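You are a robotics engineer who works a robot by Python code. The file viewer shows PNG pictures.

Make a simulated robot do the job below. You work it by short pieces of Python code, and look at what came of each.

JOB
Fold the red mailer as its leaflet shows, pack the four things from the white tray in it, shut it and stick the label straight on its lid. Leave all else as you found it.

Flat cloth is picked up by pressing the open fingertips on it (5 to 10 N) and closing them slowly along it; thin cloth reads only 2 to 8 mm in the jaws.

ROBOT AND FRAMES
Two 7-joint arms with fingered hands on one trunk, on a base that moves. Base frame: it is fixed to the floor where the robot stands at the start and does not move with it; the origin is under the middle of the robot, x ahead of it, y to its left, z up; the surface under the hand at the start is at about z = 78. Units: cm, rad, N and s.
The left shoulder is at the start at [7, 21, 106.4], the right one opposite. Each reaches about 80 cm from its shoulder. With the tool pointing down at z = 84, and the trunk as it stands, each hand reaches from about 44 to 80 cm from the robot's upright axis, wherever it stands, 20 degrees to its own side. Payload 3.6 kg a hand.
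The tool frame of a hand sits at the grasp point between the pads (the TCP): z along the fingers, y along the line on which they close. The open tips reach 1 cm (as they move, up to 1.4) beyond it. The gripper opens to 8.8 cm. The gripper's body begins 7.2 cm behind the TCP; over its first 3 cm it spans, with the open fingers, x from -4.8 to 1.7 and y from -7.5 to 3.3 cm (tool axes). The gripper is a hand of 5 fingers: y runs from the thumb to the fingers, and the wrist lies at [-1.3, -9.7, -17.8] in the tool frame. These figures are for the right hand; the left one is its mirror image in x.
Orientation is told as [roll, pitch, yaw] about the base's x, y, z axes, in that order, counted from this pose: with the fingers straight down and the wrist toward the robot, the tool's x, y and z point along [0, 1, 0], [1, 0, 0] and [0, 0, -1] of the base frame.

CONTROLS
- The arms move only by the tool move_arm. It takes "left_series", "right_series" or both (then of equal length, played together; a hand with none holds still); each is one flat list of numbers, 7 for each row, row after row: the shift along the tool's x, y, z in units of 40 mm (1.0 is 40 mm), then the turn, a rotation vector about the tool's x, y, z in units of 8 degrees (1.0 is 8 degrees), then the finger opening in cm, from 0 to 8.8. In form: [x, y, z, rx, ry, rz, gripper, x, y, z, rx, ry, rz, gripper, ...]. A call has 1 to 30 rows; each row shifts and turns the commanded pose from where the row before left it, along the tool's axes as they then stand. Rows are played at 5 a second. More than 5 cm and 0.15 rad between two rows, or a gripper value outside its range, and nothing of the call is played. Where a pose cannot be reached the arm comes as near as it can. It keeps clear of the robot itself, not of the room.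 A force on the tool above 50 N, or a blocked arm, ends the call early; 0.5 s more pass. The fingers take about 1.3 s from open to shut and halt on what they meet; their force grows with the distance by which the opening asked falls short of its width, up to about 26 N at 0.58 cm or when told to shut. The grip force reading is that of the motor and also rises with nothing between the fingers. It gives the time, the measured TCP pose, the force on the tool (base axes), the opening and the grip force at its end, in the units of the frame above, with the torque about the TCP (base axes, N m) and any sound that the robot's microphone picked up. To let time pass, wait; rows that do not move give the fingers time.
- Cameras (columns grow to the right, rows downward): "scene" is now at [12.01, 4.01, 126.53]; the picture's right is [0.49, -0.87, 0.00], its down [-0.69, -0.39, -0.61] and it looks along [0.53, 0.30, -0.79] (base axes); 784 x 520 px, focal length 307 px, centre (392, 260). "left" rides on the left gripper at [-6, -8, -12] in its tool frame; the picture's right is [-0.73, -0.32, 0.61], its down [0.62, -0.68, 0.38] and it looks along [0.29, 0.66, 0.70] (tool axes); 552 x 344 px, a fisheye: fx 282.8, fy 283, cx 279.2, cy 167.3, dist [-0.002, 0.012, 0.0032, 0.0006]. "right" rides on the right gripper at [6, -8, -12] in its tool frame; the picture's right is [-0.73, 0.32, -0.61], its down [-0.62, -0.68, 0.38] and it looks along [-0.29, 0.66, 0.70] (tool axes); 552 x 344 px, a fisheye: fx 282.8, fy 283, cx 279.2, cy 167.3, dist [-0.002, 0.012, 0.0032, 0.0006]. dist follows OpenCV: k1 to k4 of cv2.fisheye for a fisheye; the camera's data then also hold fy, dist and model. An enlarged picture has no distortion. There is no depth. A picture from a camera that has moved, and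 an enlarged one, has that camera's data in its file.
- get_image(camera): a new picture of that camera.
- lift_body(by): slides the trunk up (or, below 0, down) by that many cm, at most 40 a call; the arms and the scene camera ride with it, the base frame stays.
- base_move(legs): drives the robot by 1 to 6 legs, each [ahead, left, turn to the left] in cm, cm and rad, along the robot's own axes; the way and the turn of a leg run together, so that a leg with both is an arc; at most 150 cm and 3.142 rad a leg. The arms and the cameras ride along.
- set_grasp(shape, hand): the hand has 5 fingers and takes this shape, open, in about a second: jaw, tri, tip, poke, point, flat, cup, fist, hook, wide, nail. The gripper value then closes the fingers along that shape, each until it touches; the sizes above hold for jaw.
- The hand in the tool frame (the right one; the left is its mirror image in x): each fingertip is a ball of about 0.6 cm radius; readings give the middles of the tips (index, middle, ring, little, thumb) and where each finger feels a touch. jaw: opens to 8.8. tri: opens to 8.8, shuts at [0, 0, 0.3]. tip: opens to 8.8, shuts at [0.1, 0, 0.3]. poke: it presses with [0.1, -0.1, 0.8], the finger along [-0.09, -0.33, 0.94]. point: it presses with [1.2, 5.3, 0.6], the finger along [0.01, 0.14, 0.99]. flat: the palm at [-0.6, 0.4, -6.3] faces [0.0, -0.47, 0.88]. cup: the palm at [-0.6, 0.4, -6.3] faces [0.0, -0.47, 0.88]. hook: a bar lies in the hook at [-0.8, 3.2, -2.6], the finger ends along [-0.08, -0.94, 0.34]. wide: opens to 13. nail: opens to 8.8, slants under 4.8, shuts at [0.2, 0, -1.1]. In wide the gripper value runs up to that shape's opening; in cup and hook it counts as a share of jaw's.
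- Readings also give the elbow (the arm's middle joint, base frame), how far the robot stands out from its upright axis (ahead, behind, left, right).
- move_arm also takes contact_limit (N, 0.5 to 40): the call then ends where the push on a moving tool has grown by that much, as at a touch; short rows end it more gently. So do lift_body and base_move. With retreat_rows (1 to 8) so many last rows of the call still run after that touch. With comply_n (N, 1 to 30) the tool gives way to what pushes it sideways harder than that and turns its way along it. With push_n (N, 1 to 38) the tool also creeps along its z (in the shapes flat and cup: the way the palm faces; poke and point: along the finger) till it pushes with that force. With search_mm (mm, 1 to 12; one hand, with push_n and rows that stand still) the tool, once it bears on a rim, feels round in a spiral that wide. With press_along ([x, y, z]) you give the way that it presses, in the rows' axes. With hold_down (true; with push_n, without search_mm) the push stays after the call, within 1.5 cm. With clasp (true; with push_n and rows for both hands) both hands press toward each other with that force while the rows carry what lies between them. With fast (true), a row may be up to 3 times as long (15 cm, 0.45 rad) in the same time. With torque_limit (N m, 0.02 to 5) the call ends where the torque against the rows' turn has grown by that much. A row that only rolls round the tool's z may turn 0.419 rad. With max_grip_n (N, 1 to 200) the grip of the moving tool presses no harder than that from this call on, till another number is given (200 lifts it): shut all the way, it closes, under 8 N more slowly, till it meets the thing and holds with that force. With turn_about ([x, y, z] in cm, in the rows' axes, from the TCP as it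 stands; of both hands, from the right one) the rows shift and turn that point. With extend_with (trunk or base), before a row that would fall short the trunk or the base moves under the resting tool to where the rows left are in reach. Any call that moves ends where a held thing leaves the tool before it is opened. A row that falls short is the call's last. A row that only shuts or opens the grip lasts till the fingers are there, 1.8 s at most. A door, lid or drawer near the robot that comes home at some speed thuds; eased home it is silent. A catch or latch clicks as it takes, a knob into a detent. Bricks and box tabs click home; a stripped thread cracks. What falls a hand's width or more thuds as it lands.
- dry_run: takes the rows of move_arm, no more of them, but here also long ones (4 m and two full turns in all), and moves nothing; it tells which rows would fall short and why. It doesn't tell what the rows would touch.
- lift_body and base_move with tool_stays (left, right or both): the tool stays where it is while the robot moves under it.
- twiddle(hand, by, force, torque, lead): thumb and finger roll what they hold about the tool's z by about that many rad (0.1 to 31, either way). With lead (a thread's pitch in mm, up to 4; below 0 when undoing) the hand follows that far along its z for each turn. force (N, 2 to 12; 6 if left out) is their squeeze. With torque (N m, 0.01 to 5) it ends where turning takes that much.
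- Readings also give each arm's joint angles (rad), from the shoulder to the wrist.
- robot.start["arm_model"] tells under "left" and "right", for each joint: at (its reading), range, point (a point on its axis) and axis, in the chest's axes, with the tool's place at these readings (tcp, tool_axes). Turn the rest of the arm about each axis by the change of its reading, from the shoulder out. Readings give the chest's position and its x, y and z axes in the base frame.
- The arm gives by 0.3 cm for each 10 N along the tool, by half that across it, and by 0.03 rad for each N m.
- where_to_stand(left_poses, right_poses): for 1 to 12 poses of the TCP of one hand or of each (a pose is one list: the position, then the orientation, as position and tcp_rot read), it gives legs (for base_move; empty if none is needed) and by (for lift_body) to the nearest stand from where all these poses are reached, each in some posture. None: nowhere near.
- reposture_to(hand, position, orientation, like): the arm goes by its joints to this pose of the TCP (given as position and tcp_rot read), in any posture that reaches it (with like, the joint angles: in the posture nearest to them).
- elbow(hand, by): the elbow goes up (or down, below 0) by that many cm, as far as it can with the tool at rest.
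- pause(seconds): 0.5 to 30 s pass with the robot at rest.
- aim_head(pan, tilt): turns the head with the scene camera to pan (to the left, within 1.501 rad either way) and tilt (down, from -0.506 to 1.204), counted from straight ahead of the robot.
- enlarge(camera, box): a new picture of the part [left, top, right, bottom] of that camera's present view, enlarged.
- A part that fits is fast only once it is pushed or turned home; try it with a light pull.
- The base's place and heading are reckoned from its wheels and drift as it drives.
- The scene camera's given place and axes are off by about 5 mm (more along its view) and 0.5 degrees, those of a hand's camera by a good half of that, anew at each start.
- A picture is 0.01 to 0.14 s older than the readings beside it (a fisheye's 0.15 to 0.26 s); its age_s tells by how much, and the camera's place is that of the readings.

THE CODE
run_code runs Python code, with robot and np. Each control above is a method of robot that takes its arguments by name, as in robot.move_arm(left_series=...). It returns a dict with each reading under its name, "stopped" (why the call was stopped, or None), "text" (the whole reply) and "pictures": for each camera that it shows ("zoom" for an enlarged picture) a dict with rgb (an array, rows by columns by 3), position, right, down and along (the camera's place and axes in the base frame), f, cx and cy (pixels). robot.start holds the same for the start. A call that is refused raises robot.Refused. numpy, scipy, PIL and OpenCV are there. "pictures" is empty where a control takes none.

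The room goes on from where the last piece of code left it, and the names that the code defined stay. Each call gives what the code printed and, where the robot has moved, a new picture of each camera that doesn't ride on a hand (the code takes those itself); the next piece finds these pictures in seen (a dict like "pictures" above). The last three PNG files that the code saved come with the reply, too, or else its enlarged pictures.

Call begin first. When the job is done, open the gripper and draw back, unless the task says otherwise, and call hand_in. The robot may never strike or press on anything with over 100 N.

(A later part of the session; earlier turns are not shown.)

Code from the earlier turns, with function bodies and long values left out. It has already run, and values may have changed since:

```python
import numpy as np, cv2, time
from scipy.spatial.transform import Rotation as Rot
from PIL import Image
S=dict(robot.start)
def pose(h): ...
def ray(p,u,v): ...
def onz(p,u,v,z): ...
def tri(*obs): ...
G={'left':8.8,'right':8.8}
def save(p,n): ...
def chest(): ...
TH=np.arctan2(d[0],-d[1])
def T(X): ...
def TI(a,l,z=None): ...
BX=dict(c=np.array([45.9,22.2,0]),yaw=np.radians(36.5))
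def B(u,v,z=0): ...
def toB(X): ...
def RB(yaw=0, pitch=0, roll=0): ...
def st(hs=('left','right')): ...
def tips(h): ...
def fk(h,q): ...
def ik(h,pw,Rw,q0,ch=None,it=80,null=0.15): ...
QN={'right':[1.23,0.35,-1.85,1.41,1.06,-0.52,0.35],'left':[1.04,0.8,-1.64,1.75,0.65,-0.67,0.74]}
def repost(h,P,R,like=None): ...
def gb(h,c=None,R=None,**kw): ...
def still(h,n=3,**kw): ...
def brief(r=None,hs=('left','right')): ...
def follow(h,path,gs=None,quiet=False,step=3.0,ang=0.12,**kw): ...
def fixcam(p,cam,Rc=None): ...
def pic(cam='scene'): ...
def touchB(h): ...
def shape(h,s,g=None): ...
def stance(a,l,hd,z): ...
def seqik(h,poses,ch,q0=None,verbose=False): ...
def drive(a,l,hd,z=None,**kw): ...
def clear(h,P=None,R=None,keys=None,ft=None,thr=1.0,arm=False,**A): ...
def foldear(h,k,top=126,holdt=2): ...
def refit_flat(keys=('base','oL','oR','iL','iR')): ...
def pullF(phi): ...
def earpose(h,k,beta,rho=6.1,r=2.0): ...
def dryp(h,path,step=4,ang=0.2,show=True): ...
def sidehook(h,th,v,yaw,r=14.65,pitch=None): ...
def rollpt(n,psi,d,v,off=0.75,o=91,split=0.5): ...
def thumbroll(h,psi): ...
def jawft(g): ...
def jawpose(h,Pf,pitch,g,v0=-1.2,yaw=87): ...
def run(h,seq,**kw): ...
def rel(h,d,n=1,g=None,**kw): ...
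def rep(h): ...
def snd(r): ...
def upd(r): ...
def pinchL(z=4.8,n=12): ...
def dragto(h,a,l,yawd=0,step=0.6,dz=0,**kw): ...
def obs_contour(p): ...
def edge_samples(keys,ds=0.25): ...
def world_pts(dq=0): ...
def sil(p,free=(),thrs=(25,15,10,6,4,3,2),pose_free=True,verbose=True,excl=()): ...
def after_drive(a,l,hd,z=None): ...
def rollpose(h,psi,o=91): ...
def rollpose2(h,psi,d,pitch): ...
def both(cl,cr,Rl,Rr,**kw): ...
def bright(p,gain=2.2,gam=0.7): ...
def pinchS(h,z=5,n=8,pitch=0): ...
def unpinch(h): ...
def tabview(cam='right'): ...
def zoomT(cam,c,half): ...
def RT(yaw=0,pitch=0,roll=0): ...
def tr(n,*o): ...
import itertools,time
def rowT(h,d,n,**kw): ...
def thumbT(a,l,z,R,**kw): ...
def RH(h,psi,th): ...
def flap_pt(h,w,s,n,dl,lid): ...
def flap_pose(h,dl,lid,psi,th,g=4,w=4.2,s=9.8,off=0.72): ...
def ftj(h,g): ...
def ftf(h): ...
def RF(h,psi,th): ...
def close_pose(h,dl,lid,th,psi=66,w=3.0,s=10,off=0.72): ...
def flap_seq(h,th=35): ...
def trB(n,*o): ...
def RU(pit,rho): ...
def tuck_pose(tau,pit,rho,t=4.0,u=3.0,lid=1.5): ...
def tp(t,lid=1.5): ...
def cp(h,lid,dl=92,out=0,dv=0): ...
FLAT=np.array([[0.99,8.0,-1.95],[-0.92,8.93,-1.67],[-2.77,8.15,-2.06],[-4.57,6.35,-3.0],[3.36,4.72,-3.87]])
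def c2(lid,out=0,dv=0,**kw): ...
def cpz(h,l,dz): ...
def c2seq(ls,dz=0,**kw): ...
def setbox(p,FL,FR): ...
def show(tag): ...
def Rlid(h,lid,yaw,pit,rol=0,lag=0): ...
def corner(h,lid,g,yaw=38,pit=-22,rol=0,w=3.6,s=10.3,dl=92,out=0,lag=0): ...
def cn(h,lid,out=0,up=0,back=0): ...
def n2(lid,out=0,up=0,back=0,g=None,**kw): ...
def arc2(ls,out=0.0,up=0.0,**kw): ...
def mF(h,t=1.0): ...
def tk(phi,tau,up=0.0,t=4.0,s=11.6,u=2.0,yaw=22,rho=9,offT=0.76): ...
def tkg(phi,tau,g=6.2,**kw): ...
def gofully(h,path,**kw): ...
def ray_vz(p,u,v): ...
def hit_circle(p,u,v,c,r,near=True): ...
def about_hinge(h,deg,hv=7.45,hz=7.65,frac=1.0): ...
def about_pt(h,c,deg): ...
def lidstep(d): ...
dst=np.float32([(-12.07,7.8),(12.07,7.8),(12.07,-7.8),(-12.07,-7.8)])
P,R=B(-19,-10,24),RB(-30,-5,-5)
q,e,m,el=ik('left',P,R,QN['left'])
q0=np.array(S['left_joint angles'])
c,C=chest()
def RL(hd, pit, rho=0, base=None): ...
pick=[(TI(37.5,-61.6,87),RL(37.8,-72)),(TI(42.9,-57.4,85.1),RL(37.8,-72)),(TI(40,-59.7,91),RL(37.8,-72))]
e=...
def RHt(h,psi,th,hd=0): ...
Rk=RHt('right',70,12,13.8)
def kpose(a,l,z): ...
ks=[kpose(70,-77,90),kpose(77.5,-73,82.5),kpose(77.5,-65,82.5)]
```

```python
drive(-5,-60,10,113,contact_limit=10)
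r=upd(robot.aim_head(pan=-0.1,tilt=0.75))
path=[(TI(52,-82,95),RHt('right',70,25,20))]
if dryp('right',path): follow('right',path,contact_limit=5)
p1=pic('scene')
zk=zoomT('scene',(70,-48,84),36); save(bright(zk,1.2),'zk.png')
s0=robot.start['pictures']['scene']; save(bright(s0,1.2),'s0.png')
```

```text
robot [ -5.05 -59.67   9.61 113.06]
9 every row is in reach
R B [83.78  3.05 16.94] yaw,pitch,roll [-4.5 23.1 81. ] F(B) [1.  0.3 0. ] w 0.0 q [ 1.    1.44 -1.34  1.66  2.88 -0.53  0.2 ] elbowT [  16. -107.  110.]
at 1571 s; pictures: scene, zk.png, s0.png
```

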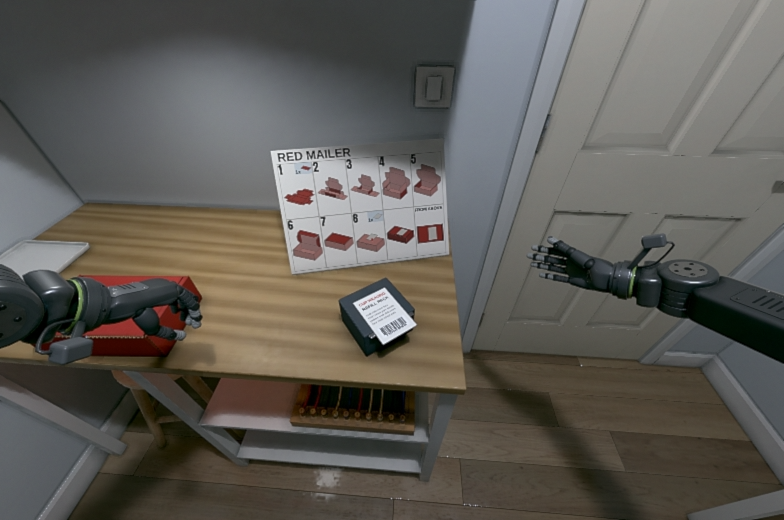

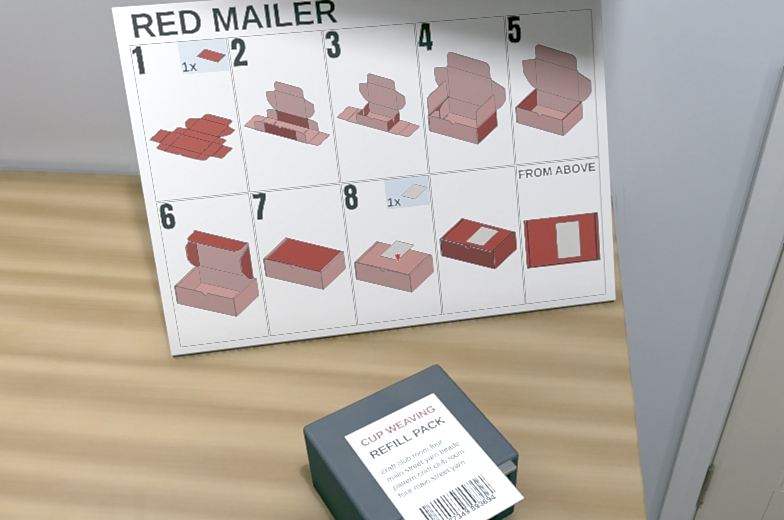

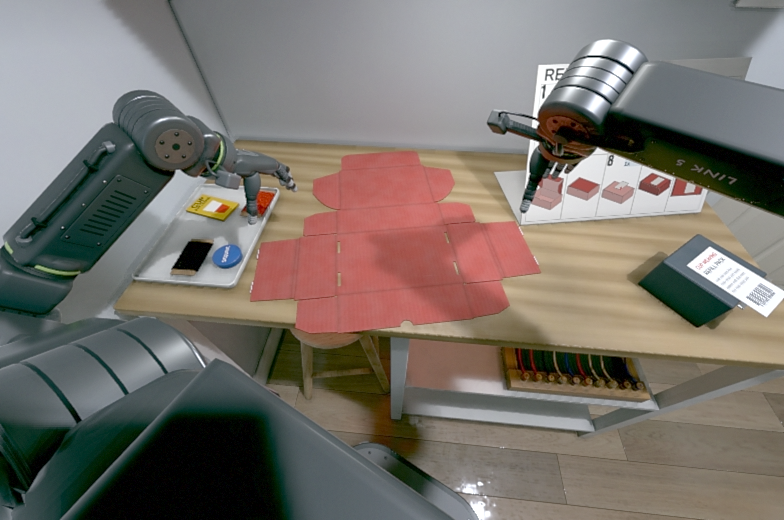

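```python
s0f=fixcam(dict(s0),'scene')
Image.fromarray(cv2.resize(bright(s0,1.3)['rgb'][150:340,480:784],None,fx=3,fy=3,interpolation=cv2.INTER_CUBIC)).save('s0z.png')
print('start',[T(onz(s0f,u,v,78.1)).round(1) for u,v in [(521.5,224),(701,211.5),(494.5,172.5)]],'label',[T(onz(s0f,u,v,85.1)).round(1) for u,v in [(687,264),(709,246)]])
print('now',[T(onz(zk,u,v,78.1)).round(1) for u,v in [(172,356),(615,301)]],'label',[T(onz(zk,u,v,85.1)).round(1) for u,v in [(345,434),(433,394)]],'table corner',T(onz(p1,465,389,78)).round(1))
print(st())
```

```text
start [array([ 63.4, -25.5,  78.1]), array([ 71.2, -67.1,  78.1]), array([ 81.8, -21.8,  78.1])] label [array([ 48.9, -48.2,  85.1]), array([ 53.4, -54.2,  85.1])]
now [array([ 62.4, -28.4,  78.1]), array([ 72.9, -69.1,  78.1])] label [array([ 48.8, -47.1,  85.1]), array([ 53.1, -53.2,  85.1])] table corner [ 35.5 -69.6  78. ]
L B [ 26.17 -12.76  17.54] yaw,pitch,roll [-24.  -5.  -5.] F(B) [ 0.7  0.4 -0.6] w 1.16 q [ 1.03  1.52 -1.05  2.21  1.51 -0.83  0.17] elbowT [ -3.  -6. 112.]
R B [83.78  3.05 16.94] yaw,pitch,roll [-4.5 23.1 81. ] F(B) [1.  0.3 0. ] w 0.0 q [ 1.    1.44 -1.34  1.66  2.88 -0.53  0.2 ] elbowT [  16. -107.  110.]
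None
at 1571 s; pictures: s0z.png
```

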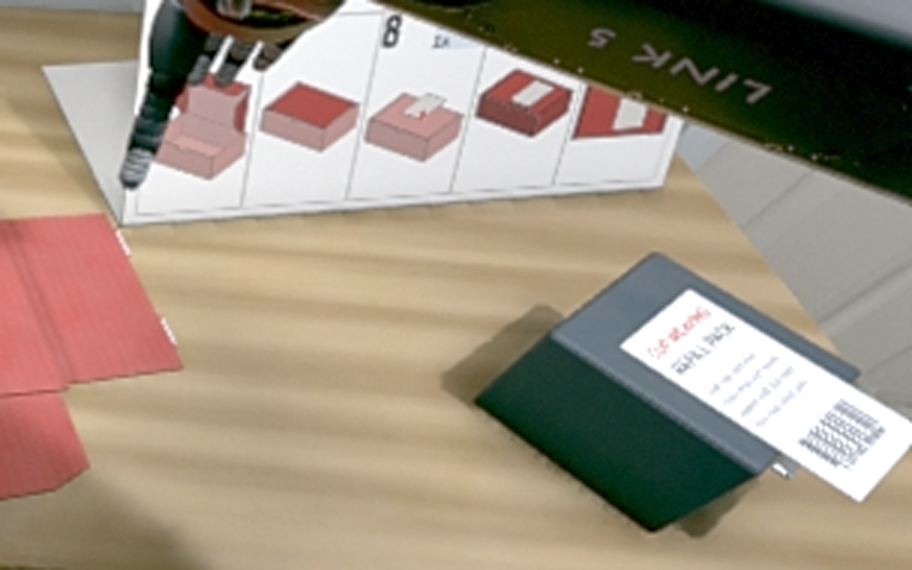

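```python
for psi,th in [(75,12),(75,30),(80,35),(70,40)]:
    Rk=RHt('right',psi,th,13)
    ks=[kpose(72,-76,88),kpose(77,-72,83),kpose(76.5,-65,83)]
    print(psi,th,dryp('right',ks),[T(ks[1][0]+Rk@f).round(1).tolist() for f in FLAT],T(ks[1][0]+Rk@[-1.3,-9.7,-17.8]).round())
```

```text
9 every row is in reach
75 12 True [[76.5, -72.2, 85.1], [77.0, -72.0, 83.0], [75.9, -72.4, 81.4], [73.7, -73.4, 80.0], [73.7, -73.8, 88.2]] [ 58. -87.  87.]
9 every row is in reach
75 30 True [[77.1, -72.0, 85.1], [77.0, -72.0, 83.0], [75.4, -72.5, 81.8], [73.0, -73.6, 81.3], [75.4, -73.4, 89.0]] [ 61. -87.  94.]
9 right hand would fall short: row 7 (row 7: the arm is stretched; short by 1.2 cm and 0.0 rad; another posture of the arm reaches the last pose; with extend_with the robot looks for a place from which the rows are in reach)
80 35 False [[77.3, -72.0, 85.1], [77.0, -72.0, 83.0], [75.4, -72.6, 82.0], [72.9, -73.8, 81.6], [76.1, -73.7, 89.1]] [ 63. -88.  95.]
10 every row is in reach
70 40 True [[77.5, -71.8, 85.1], [77.0, -72.0, 83.0], [75.2, -72.5, 82.1], [72.6, -73.4, 82.1], [76.3, -72.8, 89.3]] [ 62. -85.  98.]
at 1571 s; pictures: scene
```

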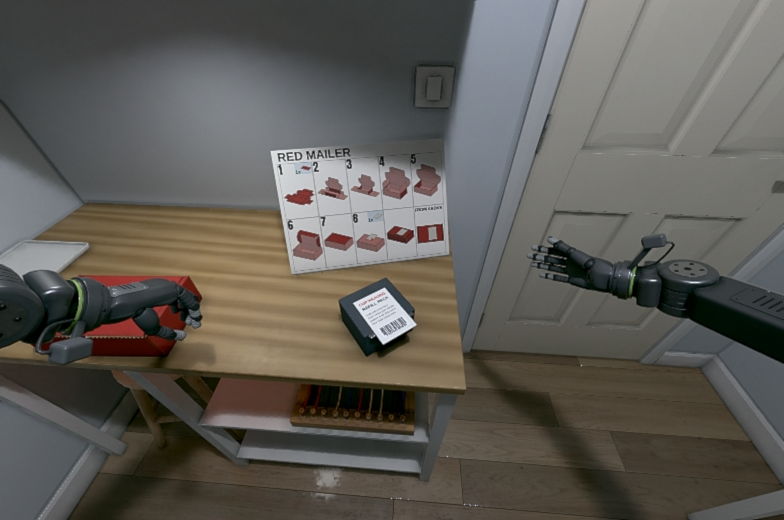

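```python
print('door',T(onz(p1,500,351,0)).round())
Rk=RHt('right',72,12,13)
follow('right',[kpose(72,-76,88),kpose(77.6,-71.3,83)],step=2,contact_limit=3)
z=zoomT('scene',(73,-68,83),14); save(bright(z,1.2),'z.png')
zr=zoomT('right',(75,-68,82),9); save(bright(zr,1.2),'zr.png')
```

```text
door [  93. -105.    0.]
R B [71.16 20.84  7.48] yaw,pitch,roll [-8.1 11.5 86.2] F(B) [ 0.3 -0.6 -0.2] w 0.0 q [ 0.87  0.46 -0.7   0.6   2.43 -0.7  -0.07] elbowT [ 30. -87.  97.]
at 1581 s; pictures: scene, z.png, zr.png
```

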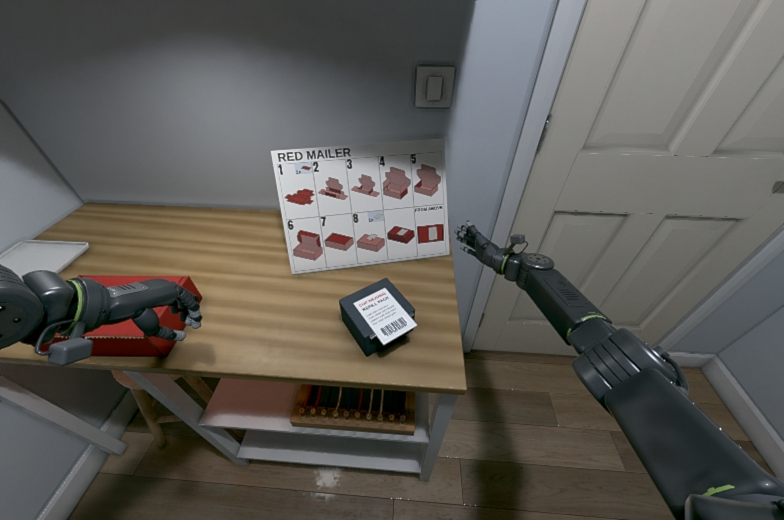

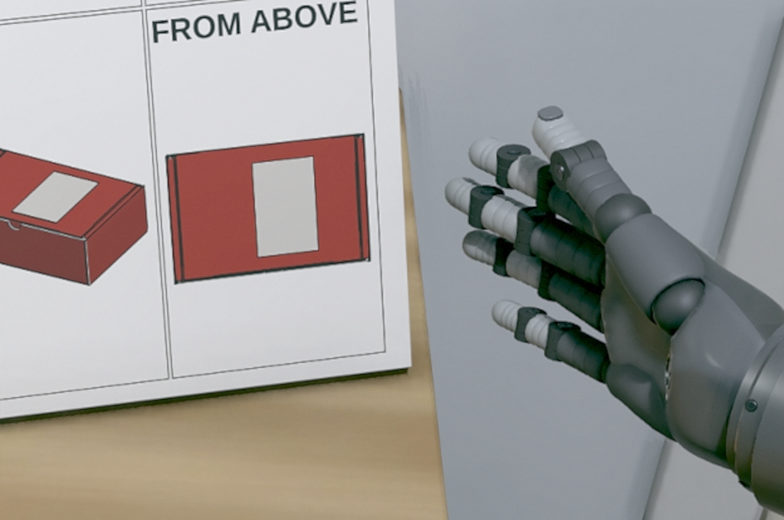

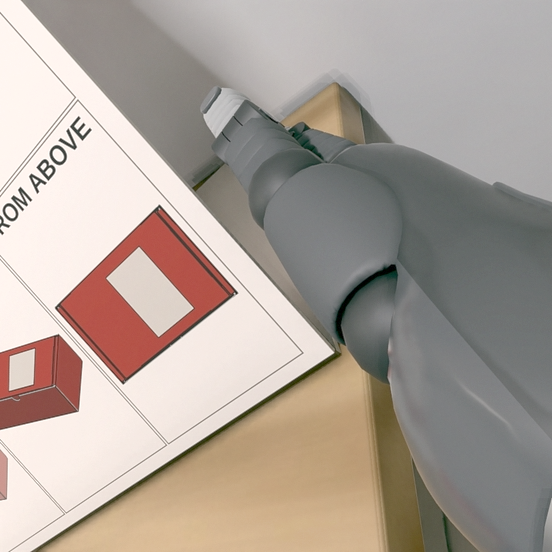

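```python
src=np.float32([(166,154),(364,133),(370,260),(174,284)]); Hm=cv2.getPerspectiveTransform(src,dst)
lab=cv2.perspectiveTransform(np.float32([[(252,163),(313,156),(318,249),(257,257)]]),Hm)[0]; print(lab.round(2),lab.mean(0).round(2))
r=rowT('right',(0,2.0,0),4,contact_limit=6); print(touchB('right'),r['stopped'])
r=rowT('right',(-0.9,2.3,0),10,contact_limit=8); print(touchB('right'),r['stopped'],S['right_ft_force'])
zk=zoomT('scene',(70,-48,84),36); save(bright(zk,1.2),'zk.png')
```

```text
[[-1.85  5.63]
 [ 5.63  5.68]
 [ 5.66 -5.68]
 [-1.88 -5.76]] [ 1.89 -0.03]
[None, None, None, None, None] None
[array([69.77, 27.56,  7.1 ]), None, None, None, None] None [1.3, -1.0, 0.7]
at 1586 s; pictures: scene, zk.png
```

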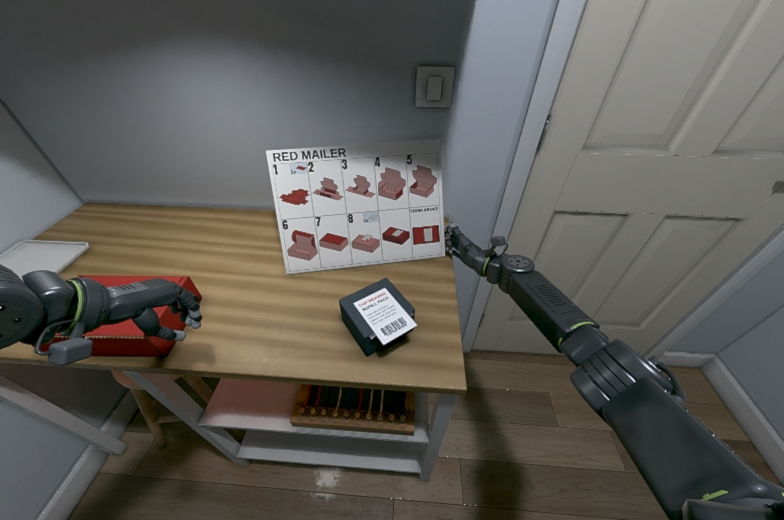

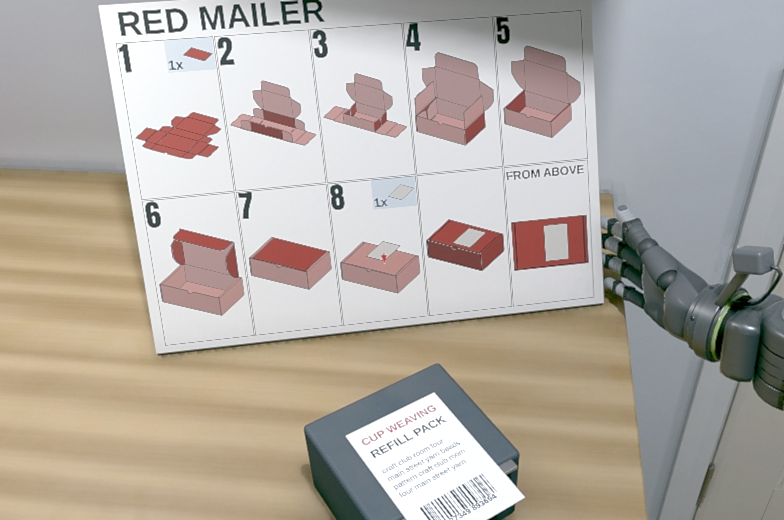

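```python
print('now',[T(onz(zk,u,v,78.1)).round(1) for u,v in [(157,354),(603,304)]])
r=rowT('right',(-0.9,2.0,0),10,contact_limit=8); print(touchB('right'),r['stopped'],S['right_ft_force'])
rowT('right',(0,-3,0),3)
zk=zoomT('scene',(70,-48,84),36); save(bright(zk,1.2),'zk.png')
follow('right',[kpose(66,-76,92)],step=2,contact_limit=3)
```

```text
now [array([ 62.4, -27. ,  78.1]), array([ 72.2, -67.9,  78.1])]
[array([67.84, 26.07,  7.18]), None, None, None, None] None [0.5, -1.3, -1.8]
R B [75.62  9.15 16.6 ] yaw,pitch,roll [-8.1 11.5 86.3] F(B) [ 1.4 -0.3  0.6] w 0.01 q [ 0.56  1.07 -0.73  1.61  2.43 -0.32  0.37] elbowT [  20. -103.  100.]
at 1596 s; pictures: scene, zk.png
```

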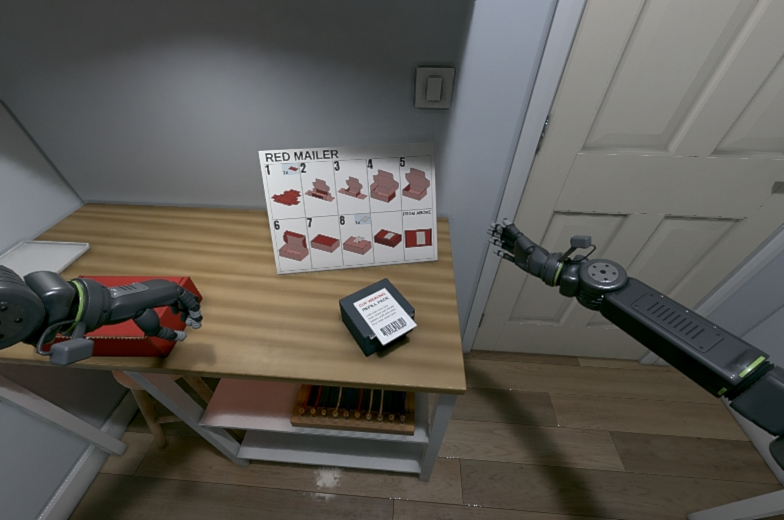

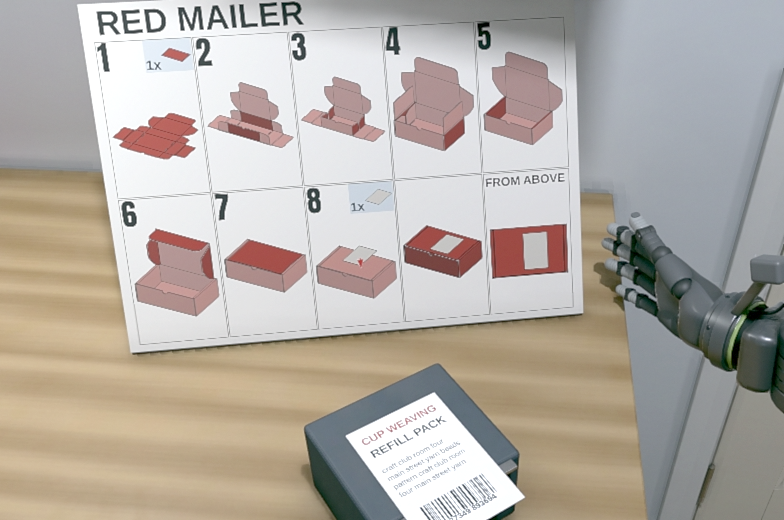

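```python
print('now',[T(onz(zk,u,v,78.1)).round(1) for u,v in [(132,353),(583,314)]],'wanted (63.2,-24.45) (71.0,-66.05)')
after_drive(-23,-58,15,110)
drive(-23,-58,15,110,contact_limit=10)
print(st())
r=upd(robot.aim_head(pan=-0.25,tilt=0.7))
zd=zoomT('scene',(46,-54,84),13); save(bright(zd,1.1),'zd.png')
seqik('right',pick,chest(),verbose=True)
```

```text
now [array([ 62.3, -24.7,  78.1]), array([ 70.6, -65.9,  78.1])] wanted (63.2,-24.45) (71.0,-66.05)
left [ 20.04 -33.91  14.31] {} elbow [-26.  -5. 109.] wristT [  2. -15. 109.]
right [67.26 -7.41 13.43] {} elbow [  6. -99.  97.] wristT [ 31. -84.  94.]
robot [-23.   -57.77  15.4  110.21]
L B [ 19.88 -34.1   14.13] yaw,pitch,roll [-18.3  -5.2  -5. ] F(B) [ 0.3  0.4 -0.3] w 1.16 q [ 1.07  1.52 -1.1   2.21  1.5  -0.82  0.17] elbowT [-26.  -5. 110.]
R B [66.95 -7.44 13.56] yaw,pitch,roll [-2.5 11.6 86.3] F(B) [ 0.9  0.1 -1. ] w 0.01 q [ 0.55  1.06 -0.73  1.6   2.43 -0.32  0.36] elbowT [  6. -98.  97.]
None
   [ 0.03  0.39 -0.12  1.74 -0.43  0.28  0.87] 0.0 0.77 [ -4. -86.  82.]
   [ 0.24  0.28 -0.18  1.44 -0.44  0.36  0.8 ] 0.0 0.68 [  1. -81.  82.]
   [ 0.16  0.44 -0.2   1.75 -0.41  0.16  0.92] 0.0 0.76 [ -1. -86.  83.]
at 1604 s; pictures: scene, zd.png
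```

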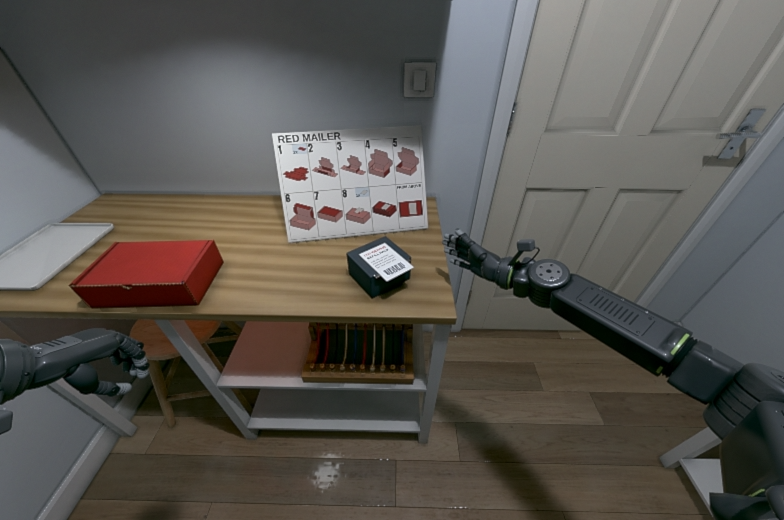

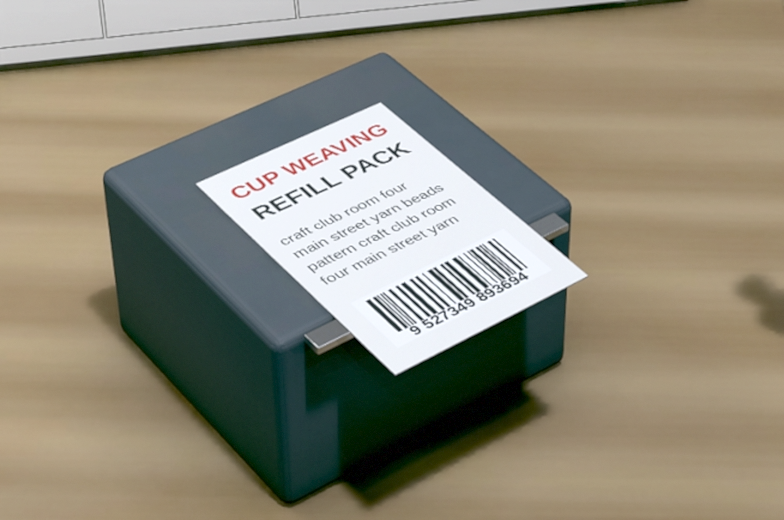

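```python
lc=np.array([T(onz(zd,u,v,85.1))[:2] for u,v in [(382,102),(588,275),(395,375),(196,183)]]); print(lc.round(2))
follow('right',[(TI(32,-72,95),pose('right')[1])],contact_limit=4)
shape('right','tri',4)
Pp,Rq=TI(33,-64,92),RL(37.8,-60)
q,e,m,el=ik('right',Pp,Rq,[0.3,0.5,-0.4,1.9,-0.6,-0.2,1.2]); print(q,e,m,T(el))
q0=np.array(S['right_joint angles']); c,C=chest()
for s in np.linspace(0,1,9):
    pp,RR,pts,axs=fk('right',q0+(q-q0)*s); Pw=c+C@pp; print(T(Pw).round(),T(c+C@pts[3]).round())
print(dryp('right',[(Pp,Rq)]+pick))
```

```text
[[ 53.54 -53.22]
 [ 44.4  -60.19]
 [ 39.62 -54.14]
 [ 48.82 -47.11]]
R B [ 72.84 -16.39  16.9 ] yaw,pitch,roll [-2.5 11.6 86.3] F(B) [0.4 0.  0. ] w 0.01 q [-0.26  1.25  0.06  1.96  2.44 -0.34  0.42] elbowT [  -3. -104.  100.]
[-0.04  0.85 -0.24  2.15 -0.44 -0.2   1.24] 7.944109290391274e-15 0.3651262127543755 [ -2.96 -97.76  89.11]
[ 32. -72.  95.] [  -3. -104.  100.]
[ 31. -71.  92.] [  -3. -104.   98.]
[ 32. -71.  90.] [  -3. -103.   97.]
[ 32. -70.  88.] [  -3. -103.   95.]
[ 32. -69.  88.] [  -3. -102.   94.]
[ 33. -68.  88.] [  -3. -101.   93.]
[ 33. -67.  89.] [  -3. -100.   91.]
[ 33. -66.  90.] [ -3. -99.  90.]
[ 33. -64.  92.] [ -3. -98.  89.]
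15 every row is in reach
True
at 1611 s; pictures: scene
```

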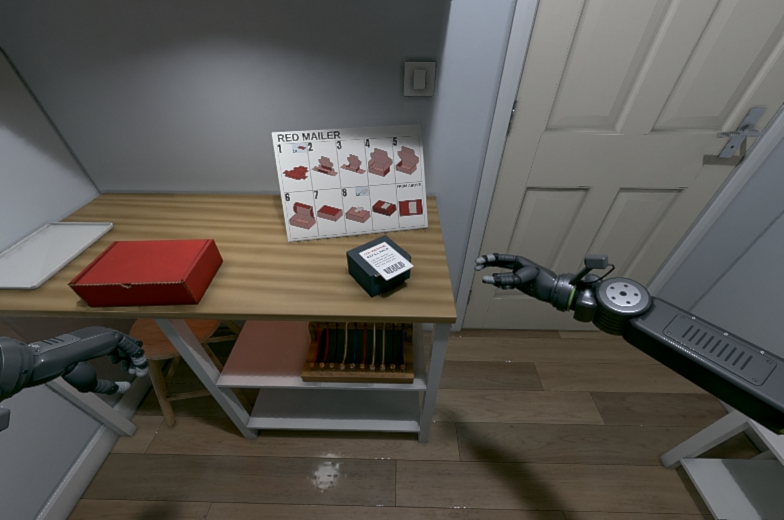

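```python
repost('right',Pp,Rq,like=q)
zr=zoomT('right',(45,-54.5,85),10); save(bright(zr,1.0),'zr.png')
zd=zoomT('scene',(44,-56,85),13); save(bright(zd,1.0),'zd.png')
```

```text
target q [-0.04  0.84 -0.23  2.15 -0.4  -0.19  1.19] 0.0 0.37 [ -3.09 -97.59  88.89]
R B [ 64.86 -15.04  14.05] yaw,pitch,roll [ 34.8 -60.    0.3] F(B) [0.2 0.4 0.5] w 3.95 q [-0.05  0.85 -0.22  2.15 -0.43 -0.19  1.23] elbowT [ -3. -98.  89.]
at 1614 s; pictures: scene, zr.png, zd.png
```

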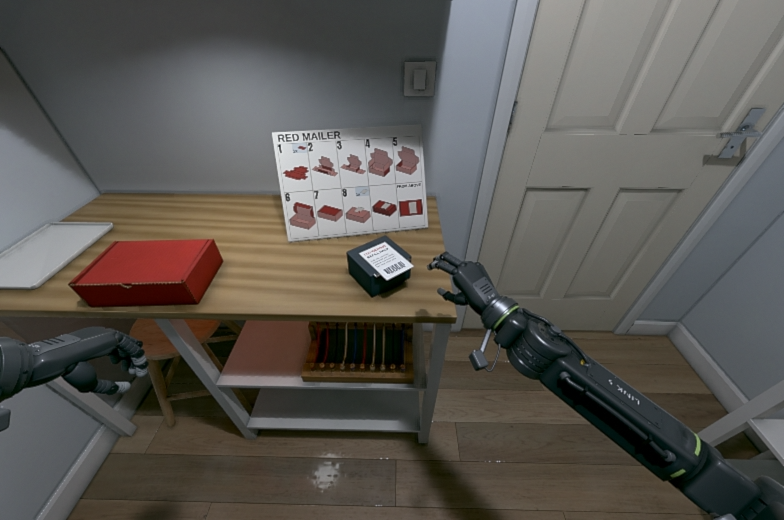

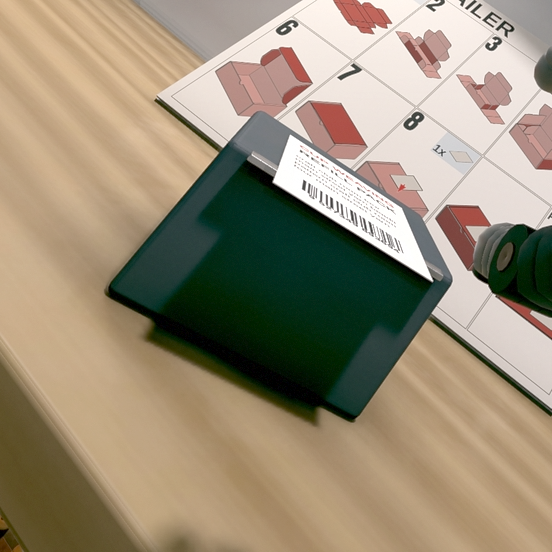

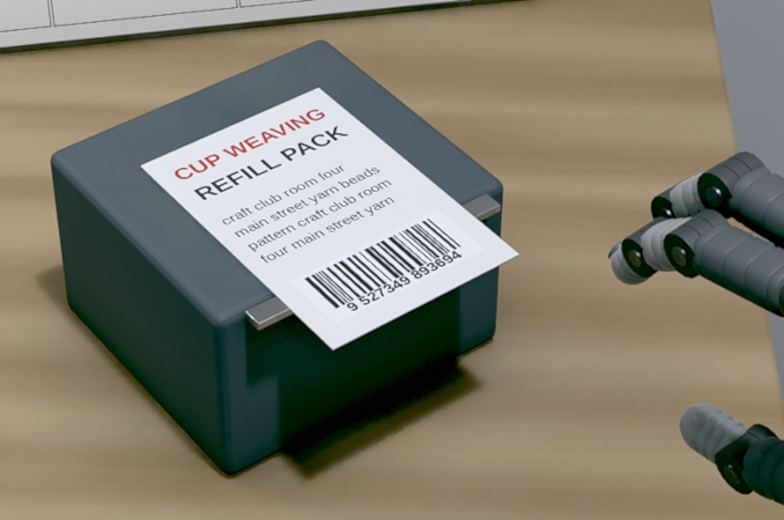

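```python
LFR=tr('far-right',(zd,319,87),(zr,402,208)); LNR=tr('near-right',(zd,519,254),(zr,433,283)); LNL=tr('near-left',(zd,334,350),(zr,273,182)); LFL=tr('far-left',(zd,141,165),(zr,290,134))
b1=tr('bar L front',(zd,258,323),(zr,248,160)); b2=tr('bar R front',(zd,501,205),(zr,443,277))
mid=(LNL+LNR)/2; ax=((LFL+LFR)/2-mid); print('len',np.linalg.norm(ax),'w',np.linalg.norm(LNL-LNR),np.linalg.norm(LFL-LFR),'hd',np.degrees(np.arctan2(ax[1],ax[0])),'bar at',(b1-mid)@ax/np.linalg.norm(ax),(b2-mid)@ax/np.linalg.norm(ax))
print(S['right_fingertips'])
```

```text
far-right [ 52.47 -53.29  85.95] [0.08, 0.08]
near-right [ 43.54 -60.16  85.86] [0.06, 0.06]
near-left [ 38.98 -54.25  85.77] [0.07, 0.07]
far-left [ 47.97 -47.31  85.85] [0.07, 0.07]
bar L front [ 40.5  -51.74  85.4 ] [0.02, 0.02]
bar R front [ 46.09 -59.63  85.81] [0.03, 0.03]
len 11.312308403795356 w 7.467607662684875 7.481134456266429 hd 37.63416399334087 bar at 2.7311168958638046 2.343383656879554
[[0.7, 2.56, 0.23], [-0.73, 2.59, 0.4], [-2.06, -0.6, -4.73], [-2.91, -0.79, -5.15], [0.02, -2.61, 0.2]]
at 1614 s; pictures: none, as the robot has not moved
```

```python
hdL=37.6; dL_=np.array([np.cos(np.radians(hdL)),np.sin(np.radians(hdL)),0])
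Rg=RL(hdL,-76)
def labP(d,dz=0): c=mid+dL_*d; return TI(c[0],c[1],85.83+dz)-Rg[:,2]*0.3
path=[(labP(-5,0.3),Rg),(labP(1.25),Rg)]
print(dryp('right',path+[(labP(-6,5),Rg)]))
follow('right',path[:1],gs=[2.6],contact_limit=3)
follow('right',path[1:],step=0.6,contact_limit=2)
print([T(B(*t)).round(2) for t in tips('right')])
zr=zoomT('right',(42.5,-56,85.8),5); save(bright(zr,1.3),'zr.png')
zd=zoomT('scene',(43,-56,85),10); save(bright(zd,1.0),'zd.png')
```

```text
7 every row is in reach
True
R B [ 61.77 -10.97   8.16] yaw,pitch,roll [ 34.9 -75.9   0.2] F(B) [ 0.1 -0.3  0.3] w 2.45 q [ 0.02  0.21  0.    1.69 -0.66  0.44  0.98] elbowT [ -6. -81.  80.]
R B [57.85 -5.52  7.94] yaw,pitch,roll [ 34.9 -75.9   0.2] F(B) [ 0.5 -0.6 -0.4] w 2.45 q [ 0.22  0.14 -0.04  1.46 -0.67  0.46  0.91] elbowT [ -1. -78.  81.]
[array([ 42.33, -55.49,  87.74]), array([ 43.23, -56.55,  87.74]), array([ 39.87, -60.97,  86.43]), array([ 39.91, -62.08,  86.51]), array([ 42.03, -56.6 ,  83.86])]
at 1621 s; pictures: scene, zr.png, zd.png
```

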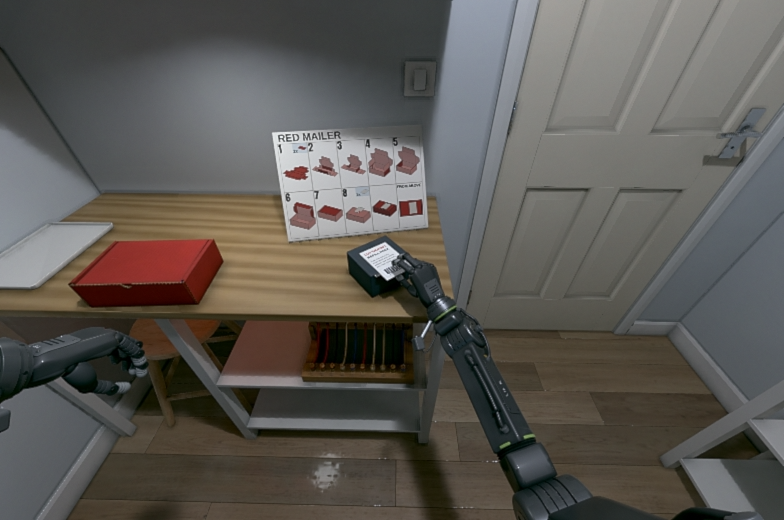

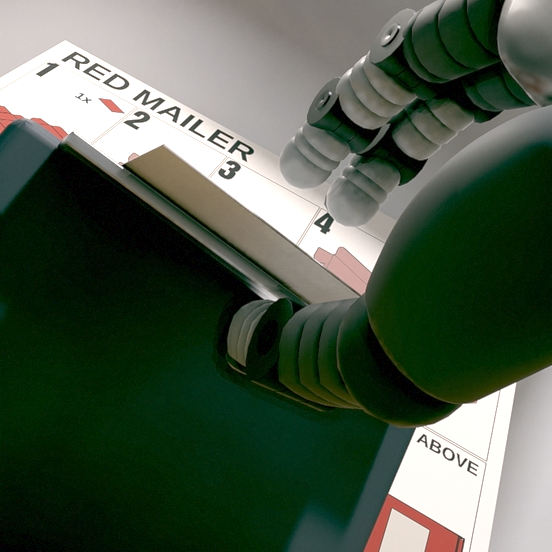

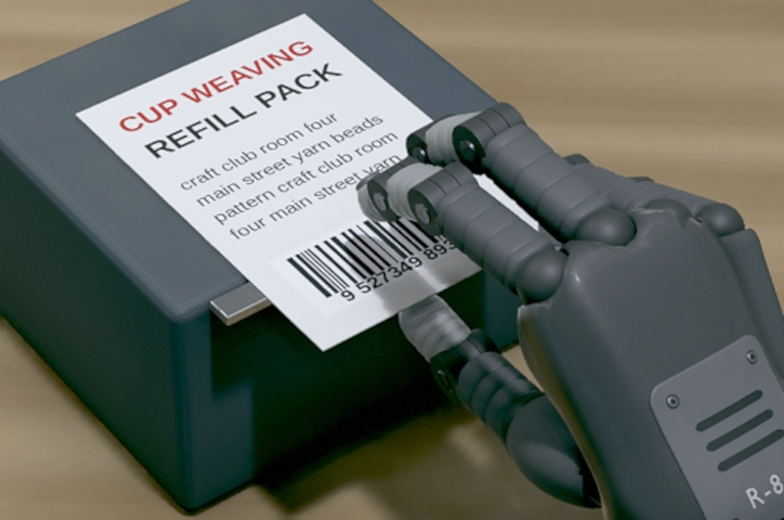

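```python
c=tr('near-left',(zd,323,351),(zr,163,145))
dz=c[2]-85.83; print('dz',dz)
if abs(dz)>0.15: rowT('right',(0,0,float(np.clip(dz,-.5,.5))),1)
G['right']=1.0; still('right',3,max_grip_n=12)
G['right']=0; r=still('right',5,max_grip_n=12); brief(r,('right',)); print(S['right_finger_force'],S['right_fingertips'])
zr=zoomT('right',(42.5,-56,85.8),5); save(bright(zr,1.3),'zr.png')
zd=zoomT('scene',(44,-55,85),10); save(bright(zd,1.0),'zd.png')
```

```text
near-left [ 39.16 -54.13  85.5 ] [0.05, 0.05]
dz -0.3319101070799917
    left_mean force : [0.24, 0.12, 0.12]
    right_mean force : [-0.11, -0.01, 0.25]
    right_touch : [[0.67, 0.13, 0.42], [-0.74, 0.08, 0.37], None, None, [0.01, 0.03, 0.04]]
R B [57.98 -5.52  7.63] yaw,pitch,roll [ 35.  -76.    0.2] F(B) [-0.4 -0.2  1.3] w 0.04 q [ 0.22  0.13 -0.04  1.44 -0.67  0.48  0.9 ] elbowT [ -1. -78.  81.]
11.5 [[0.74, 0.48, 0.33], [-0.69, 0.46, 0.26], [-2.1, -0.58, -5.25], [-2.95, -0.73, -5.8], [-0.02, -0.43, 0.15]]
at 1625 s; pictures: scene, zr.png, zd.png
```

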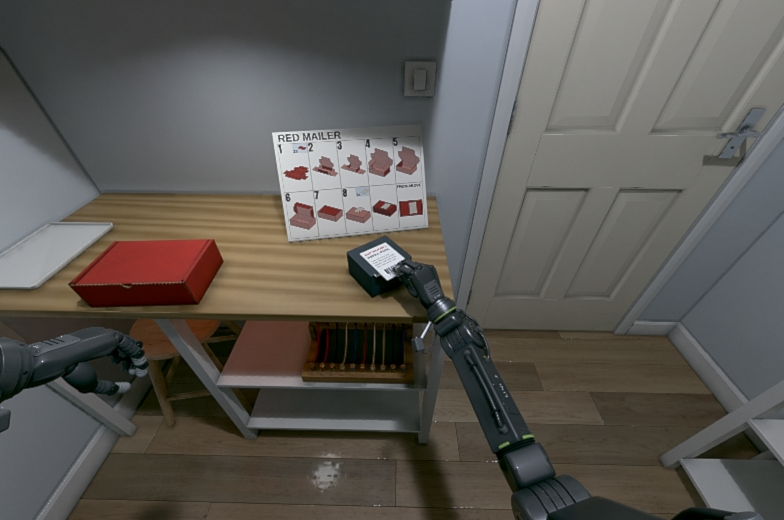

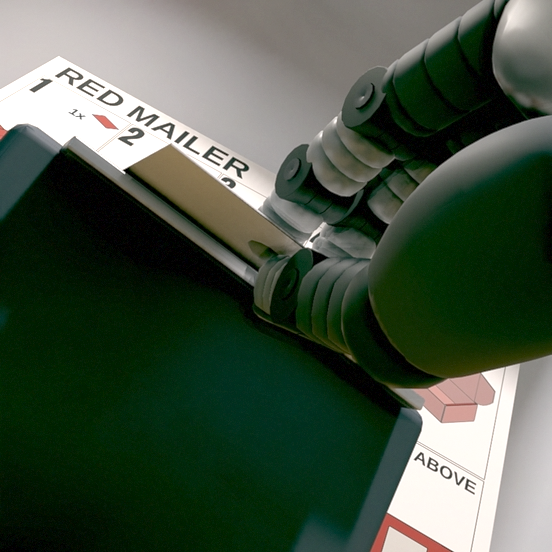

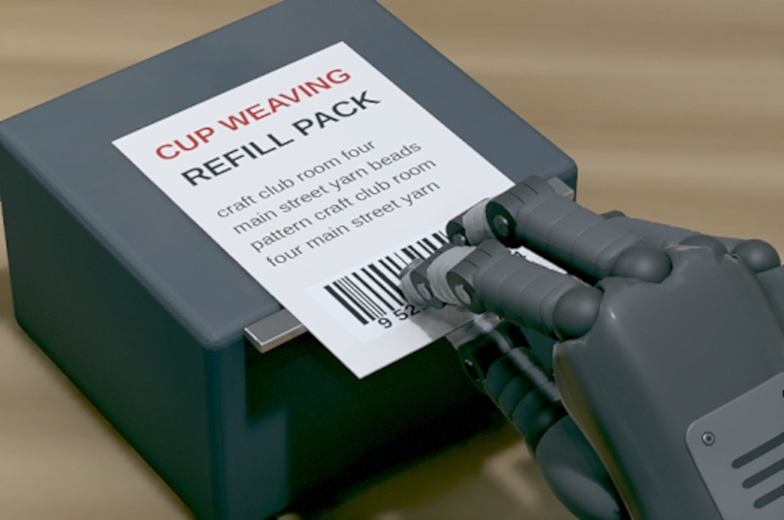

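```python
def mFT(h,t=0.6):
    r=upd(robot.pause(seconds=t)); return T(S[h+'_mean force']).round(2)
for i in range(4):
    r=rowT('right',tuple(-dL_*0.3+[0,0,0.2]),2,contact_limit=6); print(i,T(pose('right')[0]).round(2),mFT('right'),r['stopped'])
    if r['stopped']: break
zr=zoomT('right',(43.5,-55,86),7); save(bright(zr,1.3),'zr.png')
zd=zoomT('scene',(44,-55,85),11); save(bright(zd,1.0),'zd.png')
```

```text
0 [ 41.94 -56.68  85.84] [ 0.24 -0.17 -0.07] None
1 [ 41.8  -56.81  85.99] [-0.56  0.24  0.12] None
2 [ 41.64 -57.13  86.03] [ 0.17 -0.12  0.15] None
3 [ 41.25 -57.23  86.22] [-0.3  -0.1   0.12] None
at 1631 s; pictures: scene, zr.png, zd.png
```

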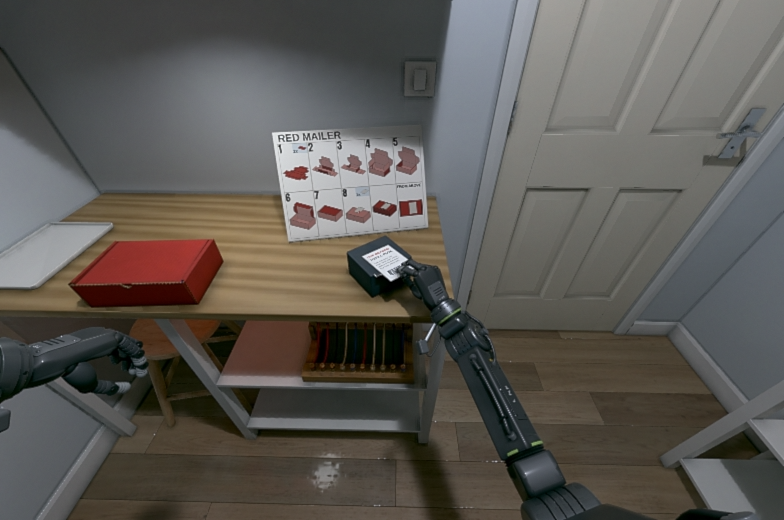

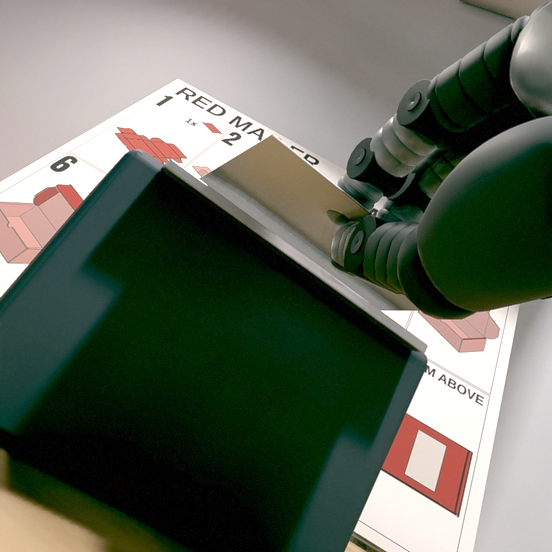

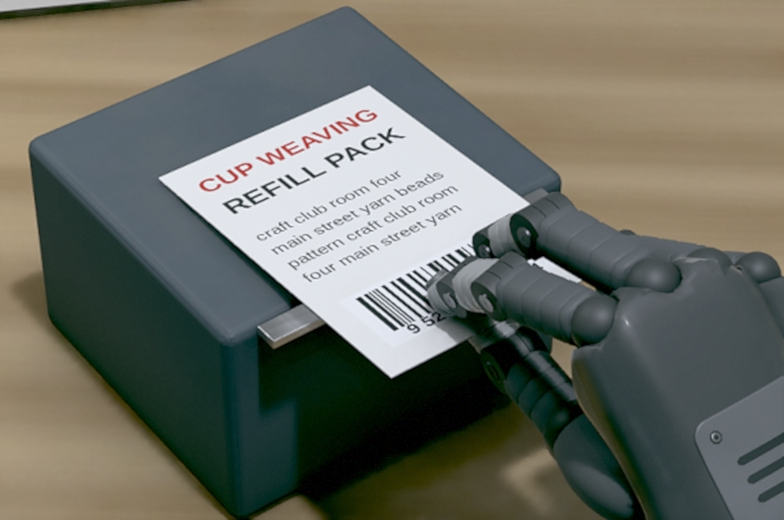

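```python
r=rowT('right',(0,0,2.2),6,contact_limit=4); print(r['stopped'])
zd1=zoomT('scene',(44,-55,87),11); save(bright(zd1,1.0),'zd1.png')
r=rowT('right',(0,0,3),6,contact_limit=4); print(r['stopped'],S['right_finger_force'])
zr=zoomT('right',(44.5,-54.5,90),7); save(bright(zr,1.3),'zr.png')
zd=zoomT('scene',(44,-55,88),11); save(bright(zd,1.0),'zd.png')
```

```text
None
None 11.7
at 1634 s; pictures: scene, zd1.png, zr.png, zd.png
```

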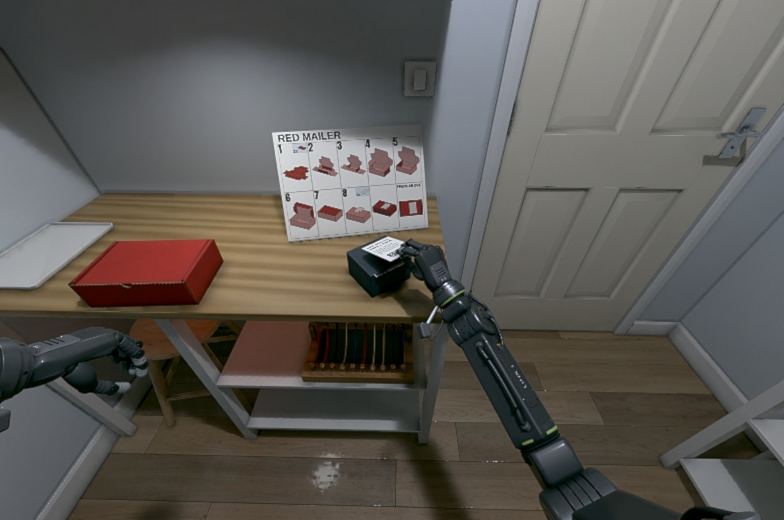

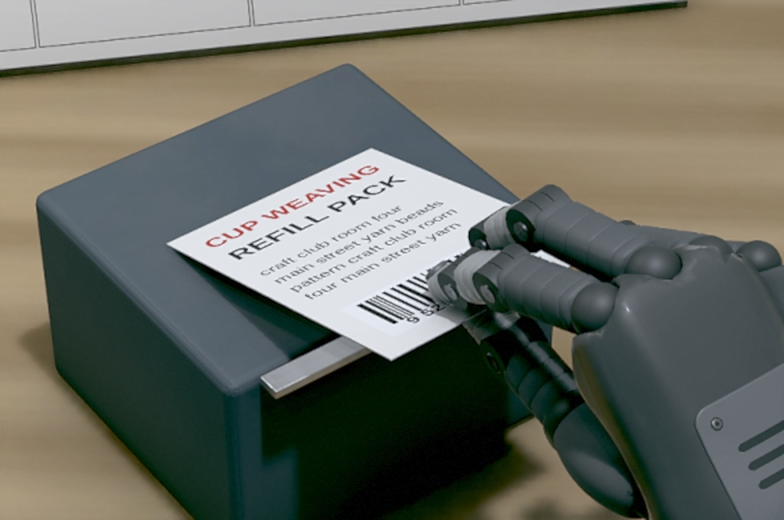

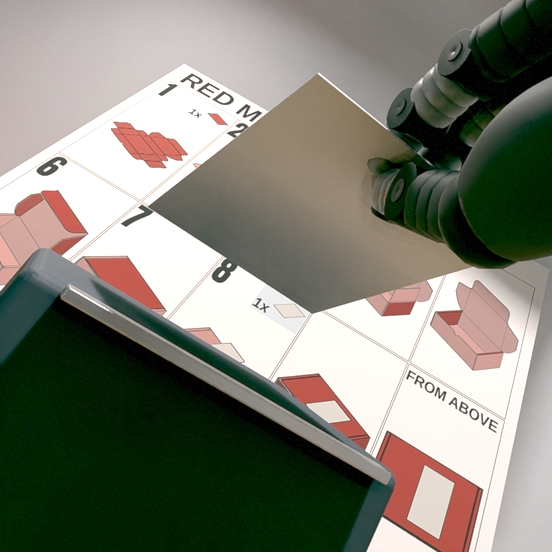

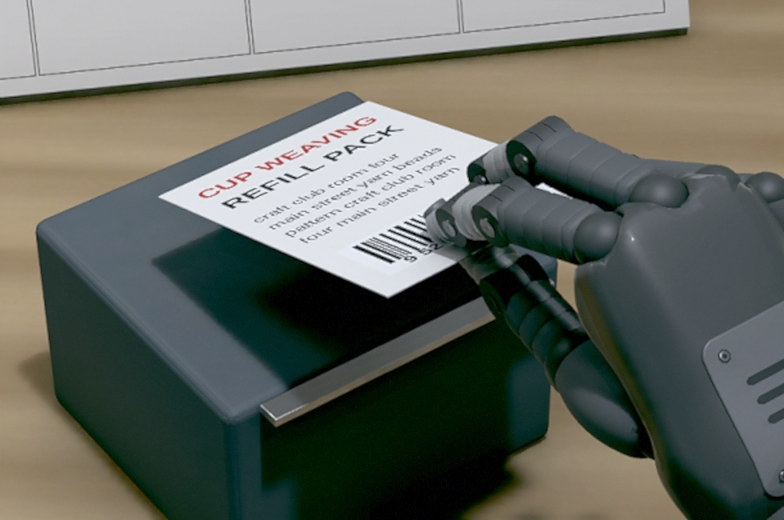

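```python
P,R=pose('right')
def totool(X): return R.T@(X-P)
for n,o in dict(FL=((zd,159,196),(zr,138,218)),FR=((zd,367,101),(zr,312,313)),NL=((zd,388,298),(zr,318,73))).items():
    X,e=tri(*o); print(n,T(X).round(2),e,totool(X).round(2))
from scipy.optimize import least_squares
LW,LL=7.5,11.3
LC=np.array([[-LW/2,LL/2,0],[LW/2,LL/2,0],[-LW/2,-LL/2,0],[LW/2,-LL/2,0]])  # FL, FR, NL, NR in label frame (x right, y far, z up)
def fitlabel(obs,P,R,x0=None):
    R0l=np.c_[[-1,0,0],[0,0,1],[0,1,0]].astype(float)
    def pose_(x): return R@Rot.from_rotvec(x[3:6]).as_matrix()@R0l,P+R@x[:3]
    def res(x):
        Rl,c=pose_(x); out=[]
        for p,i,u,v in obs:
            o,d=ray(p,u,v); X=c+Rl@LC[i]; w=X-o; out+=list(w-d*(w@d)/(d@d))
        return np.array(out)
    s=least_squares(res,[0,0,4.7,0,0,0] if x0 is None else x0); Rl,c=pose_(s.x)
    print('label in tool: c',s.x[:3].round(2),'rot deg',np.degrees(s.x[3:]).round(1),'rms',np.sqrt((s.fun**2).mean()).round(3)); return s.x,R.T@Rl,R.T@(c-P)
obs=[(zd,0,159,196),(zd,1,367,101),(zd,2,388,298),(zr,0,138,218),(zr,1,312,313),(zr,2,318,73)]
xl,RlT,clT=fitlabel(obs,P,R)
```

```text
FL [ 46.83 -48.    88.09] [0.12, 0.12] [ 3.88 -1.02 10.6 ]
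FR [ 51.17 -53.97  88.56] [0.01, 0.01] [-3.49 -0.64 10.28]
NL [ 37.95 -54.9   91.92] [0.04, 0.04] [ 3.84 -0.01 -1.24]
label in tool: c [ 0.14 -0.33  4.64] rot deg [ 5.   1.  -2.7] rms 0.078
at 1634 s; pictures: none, as the robot has not moved
```

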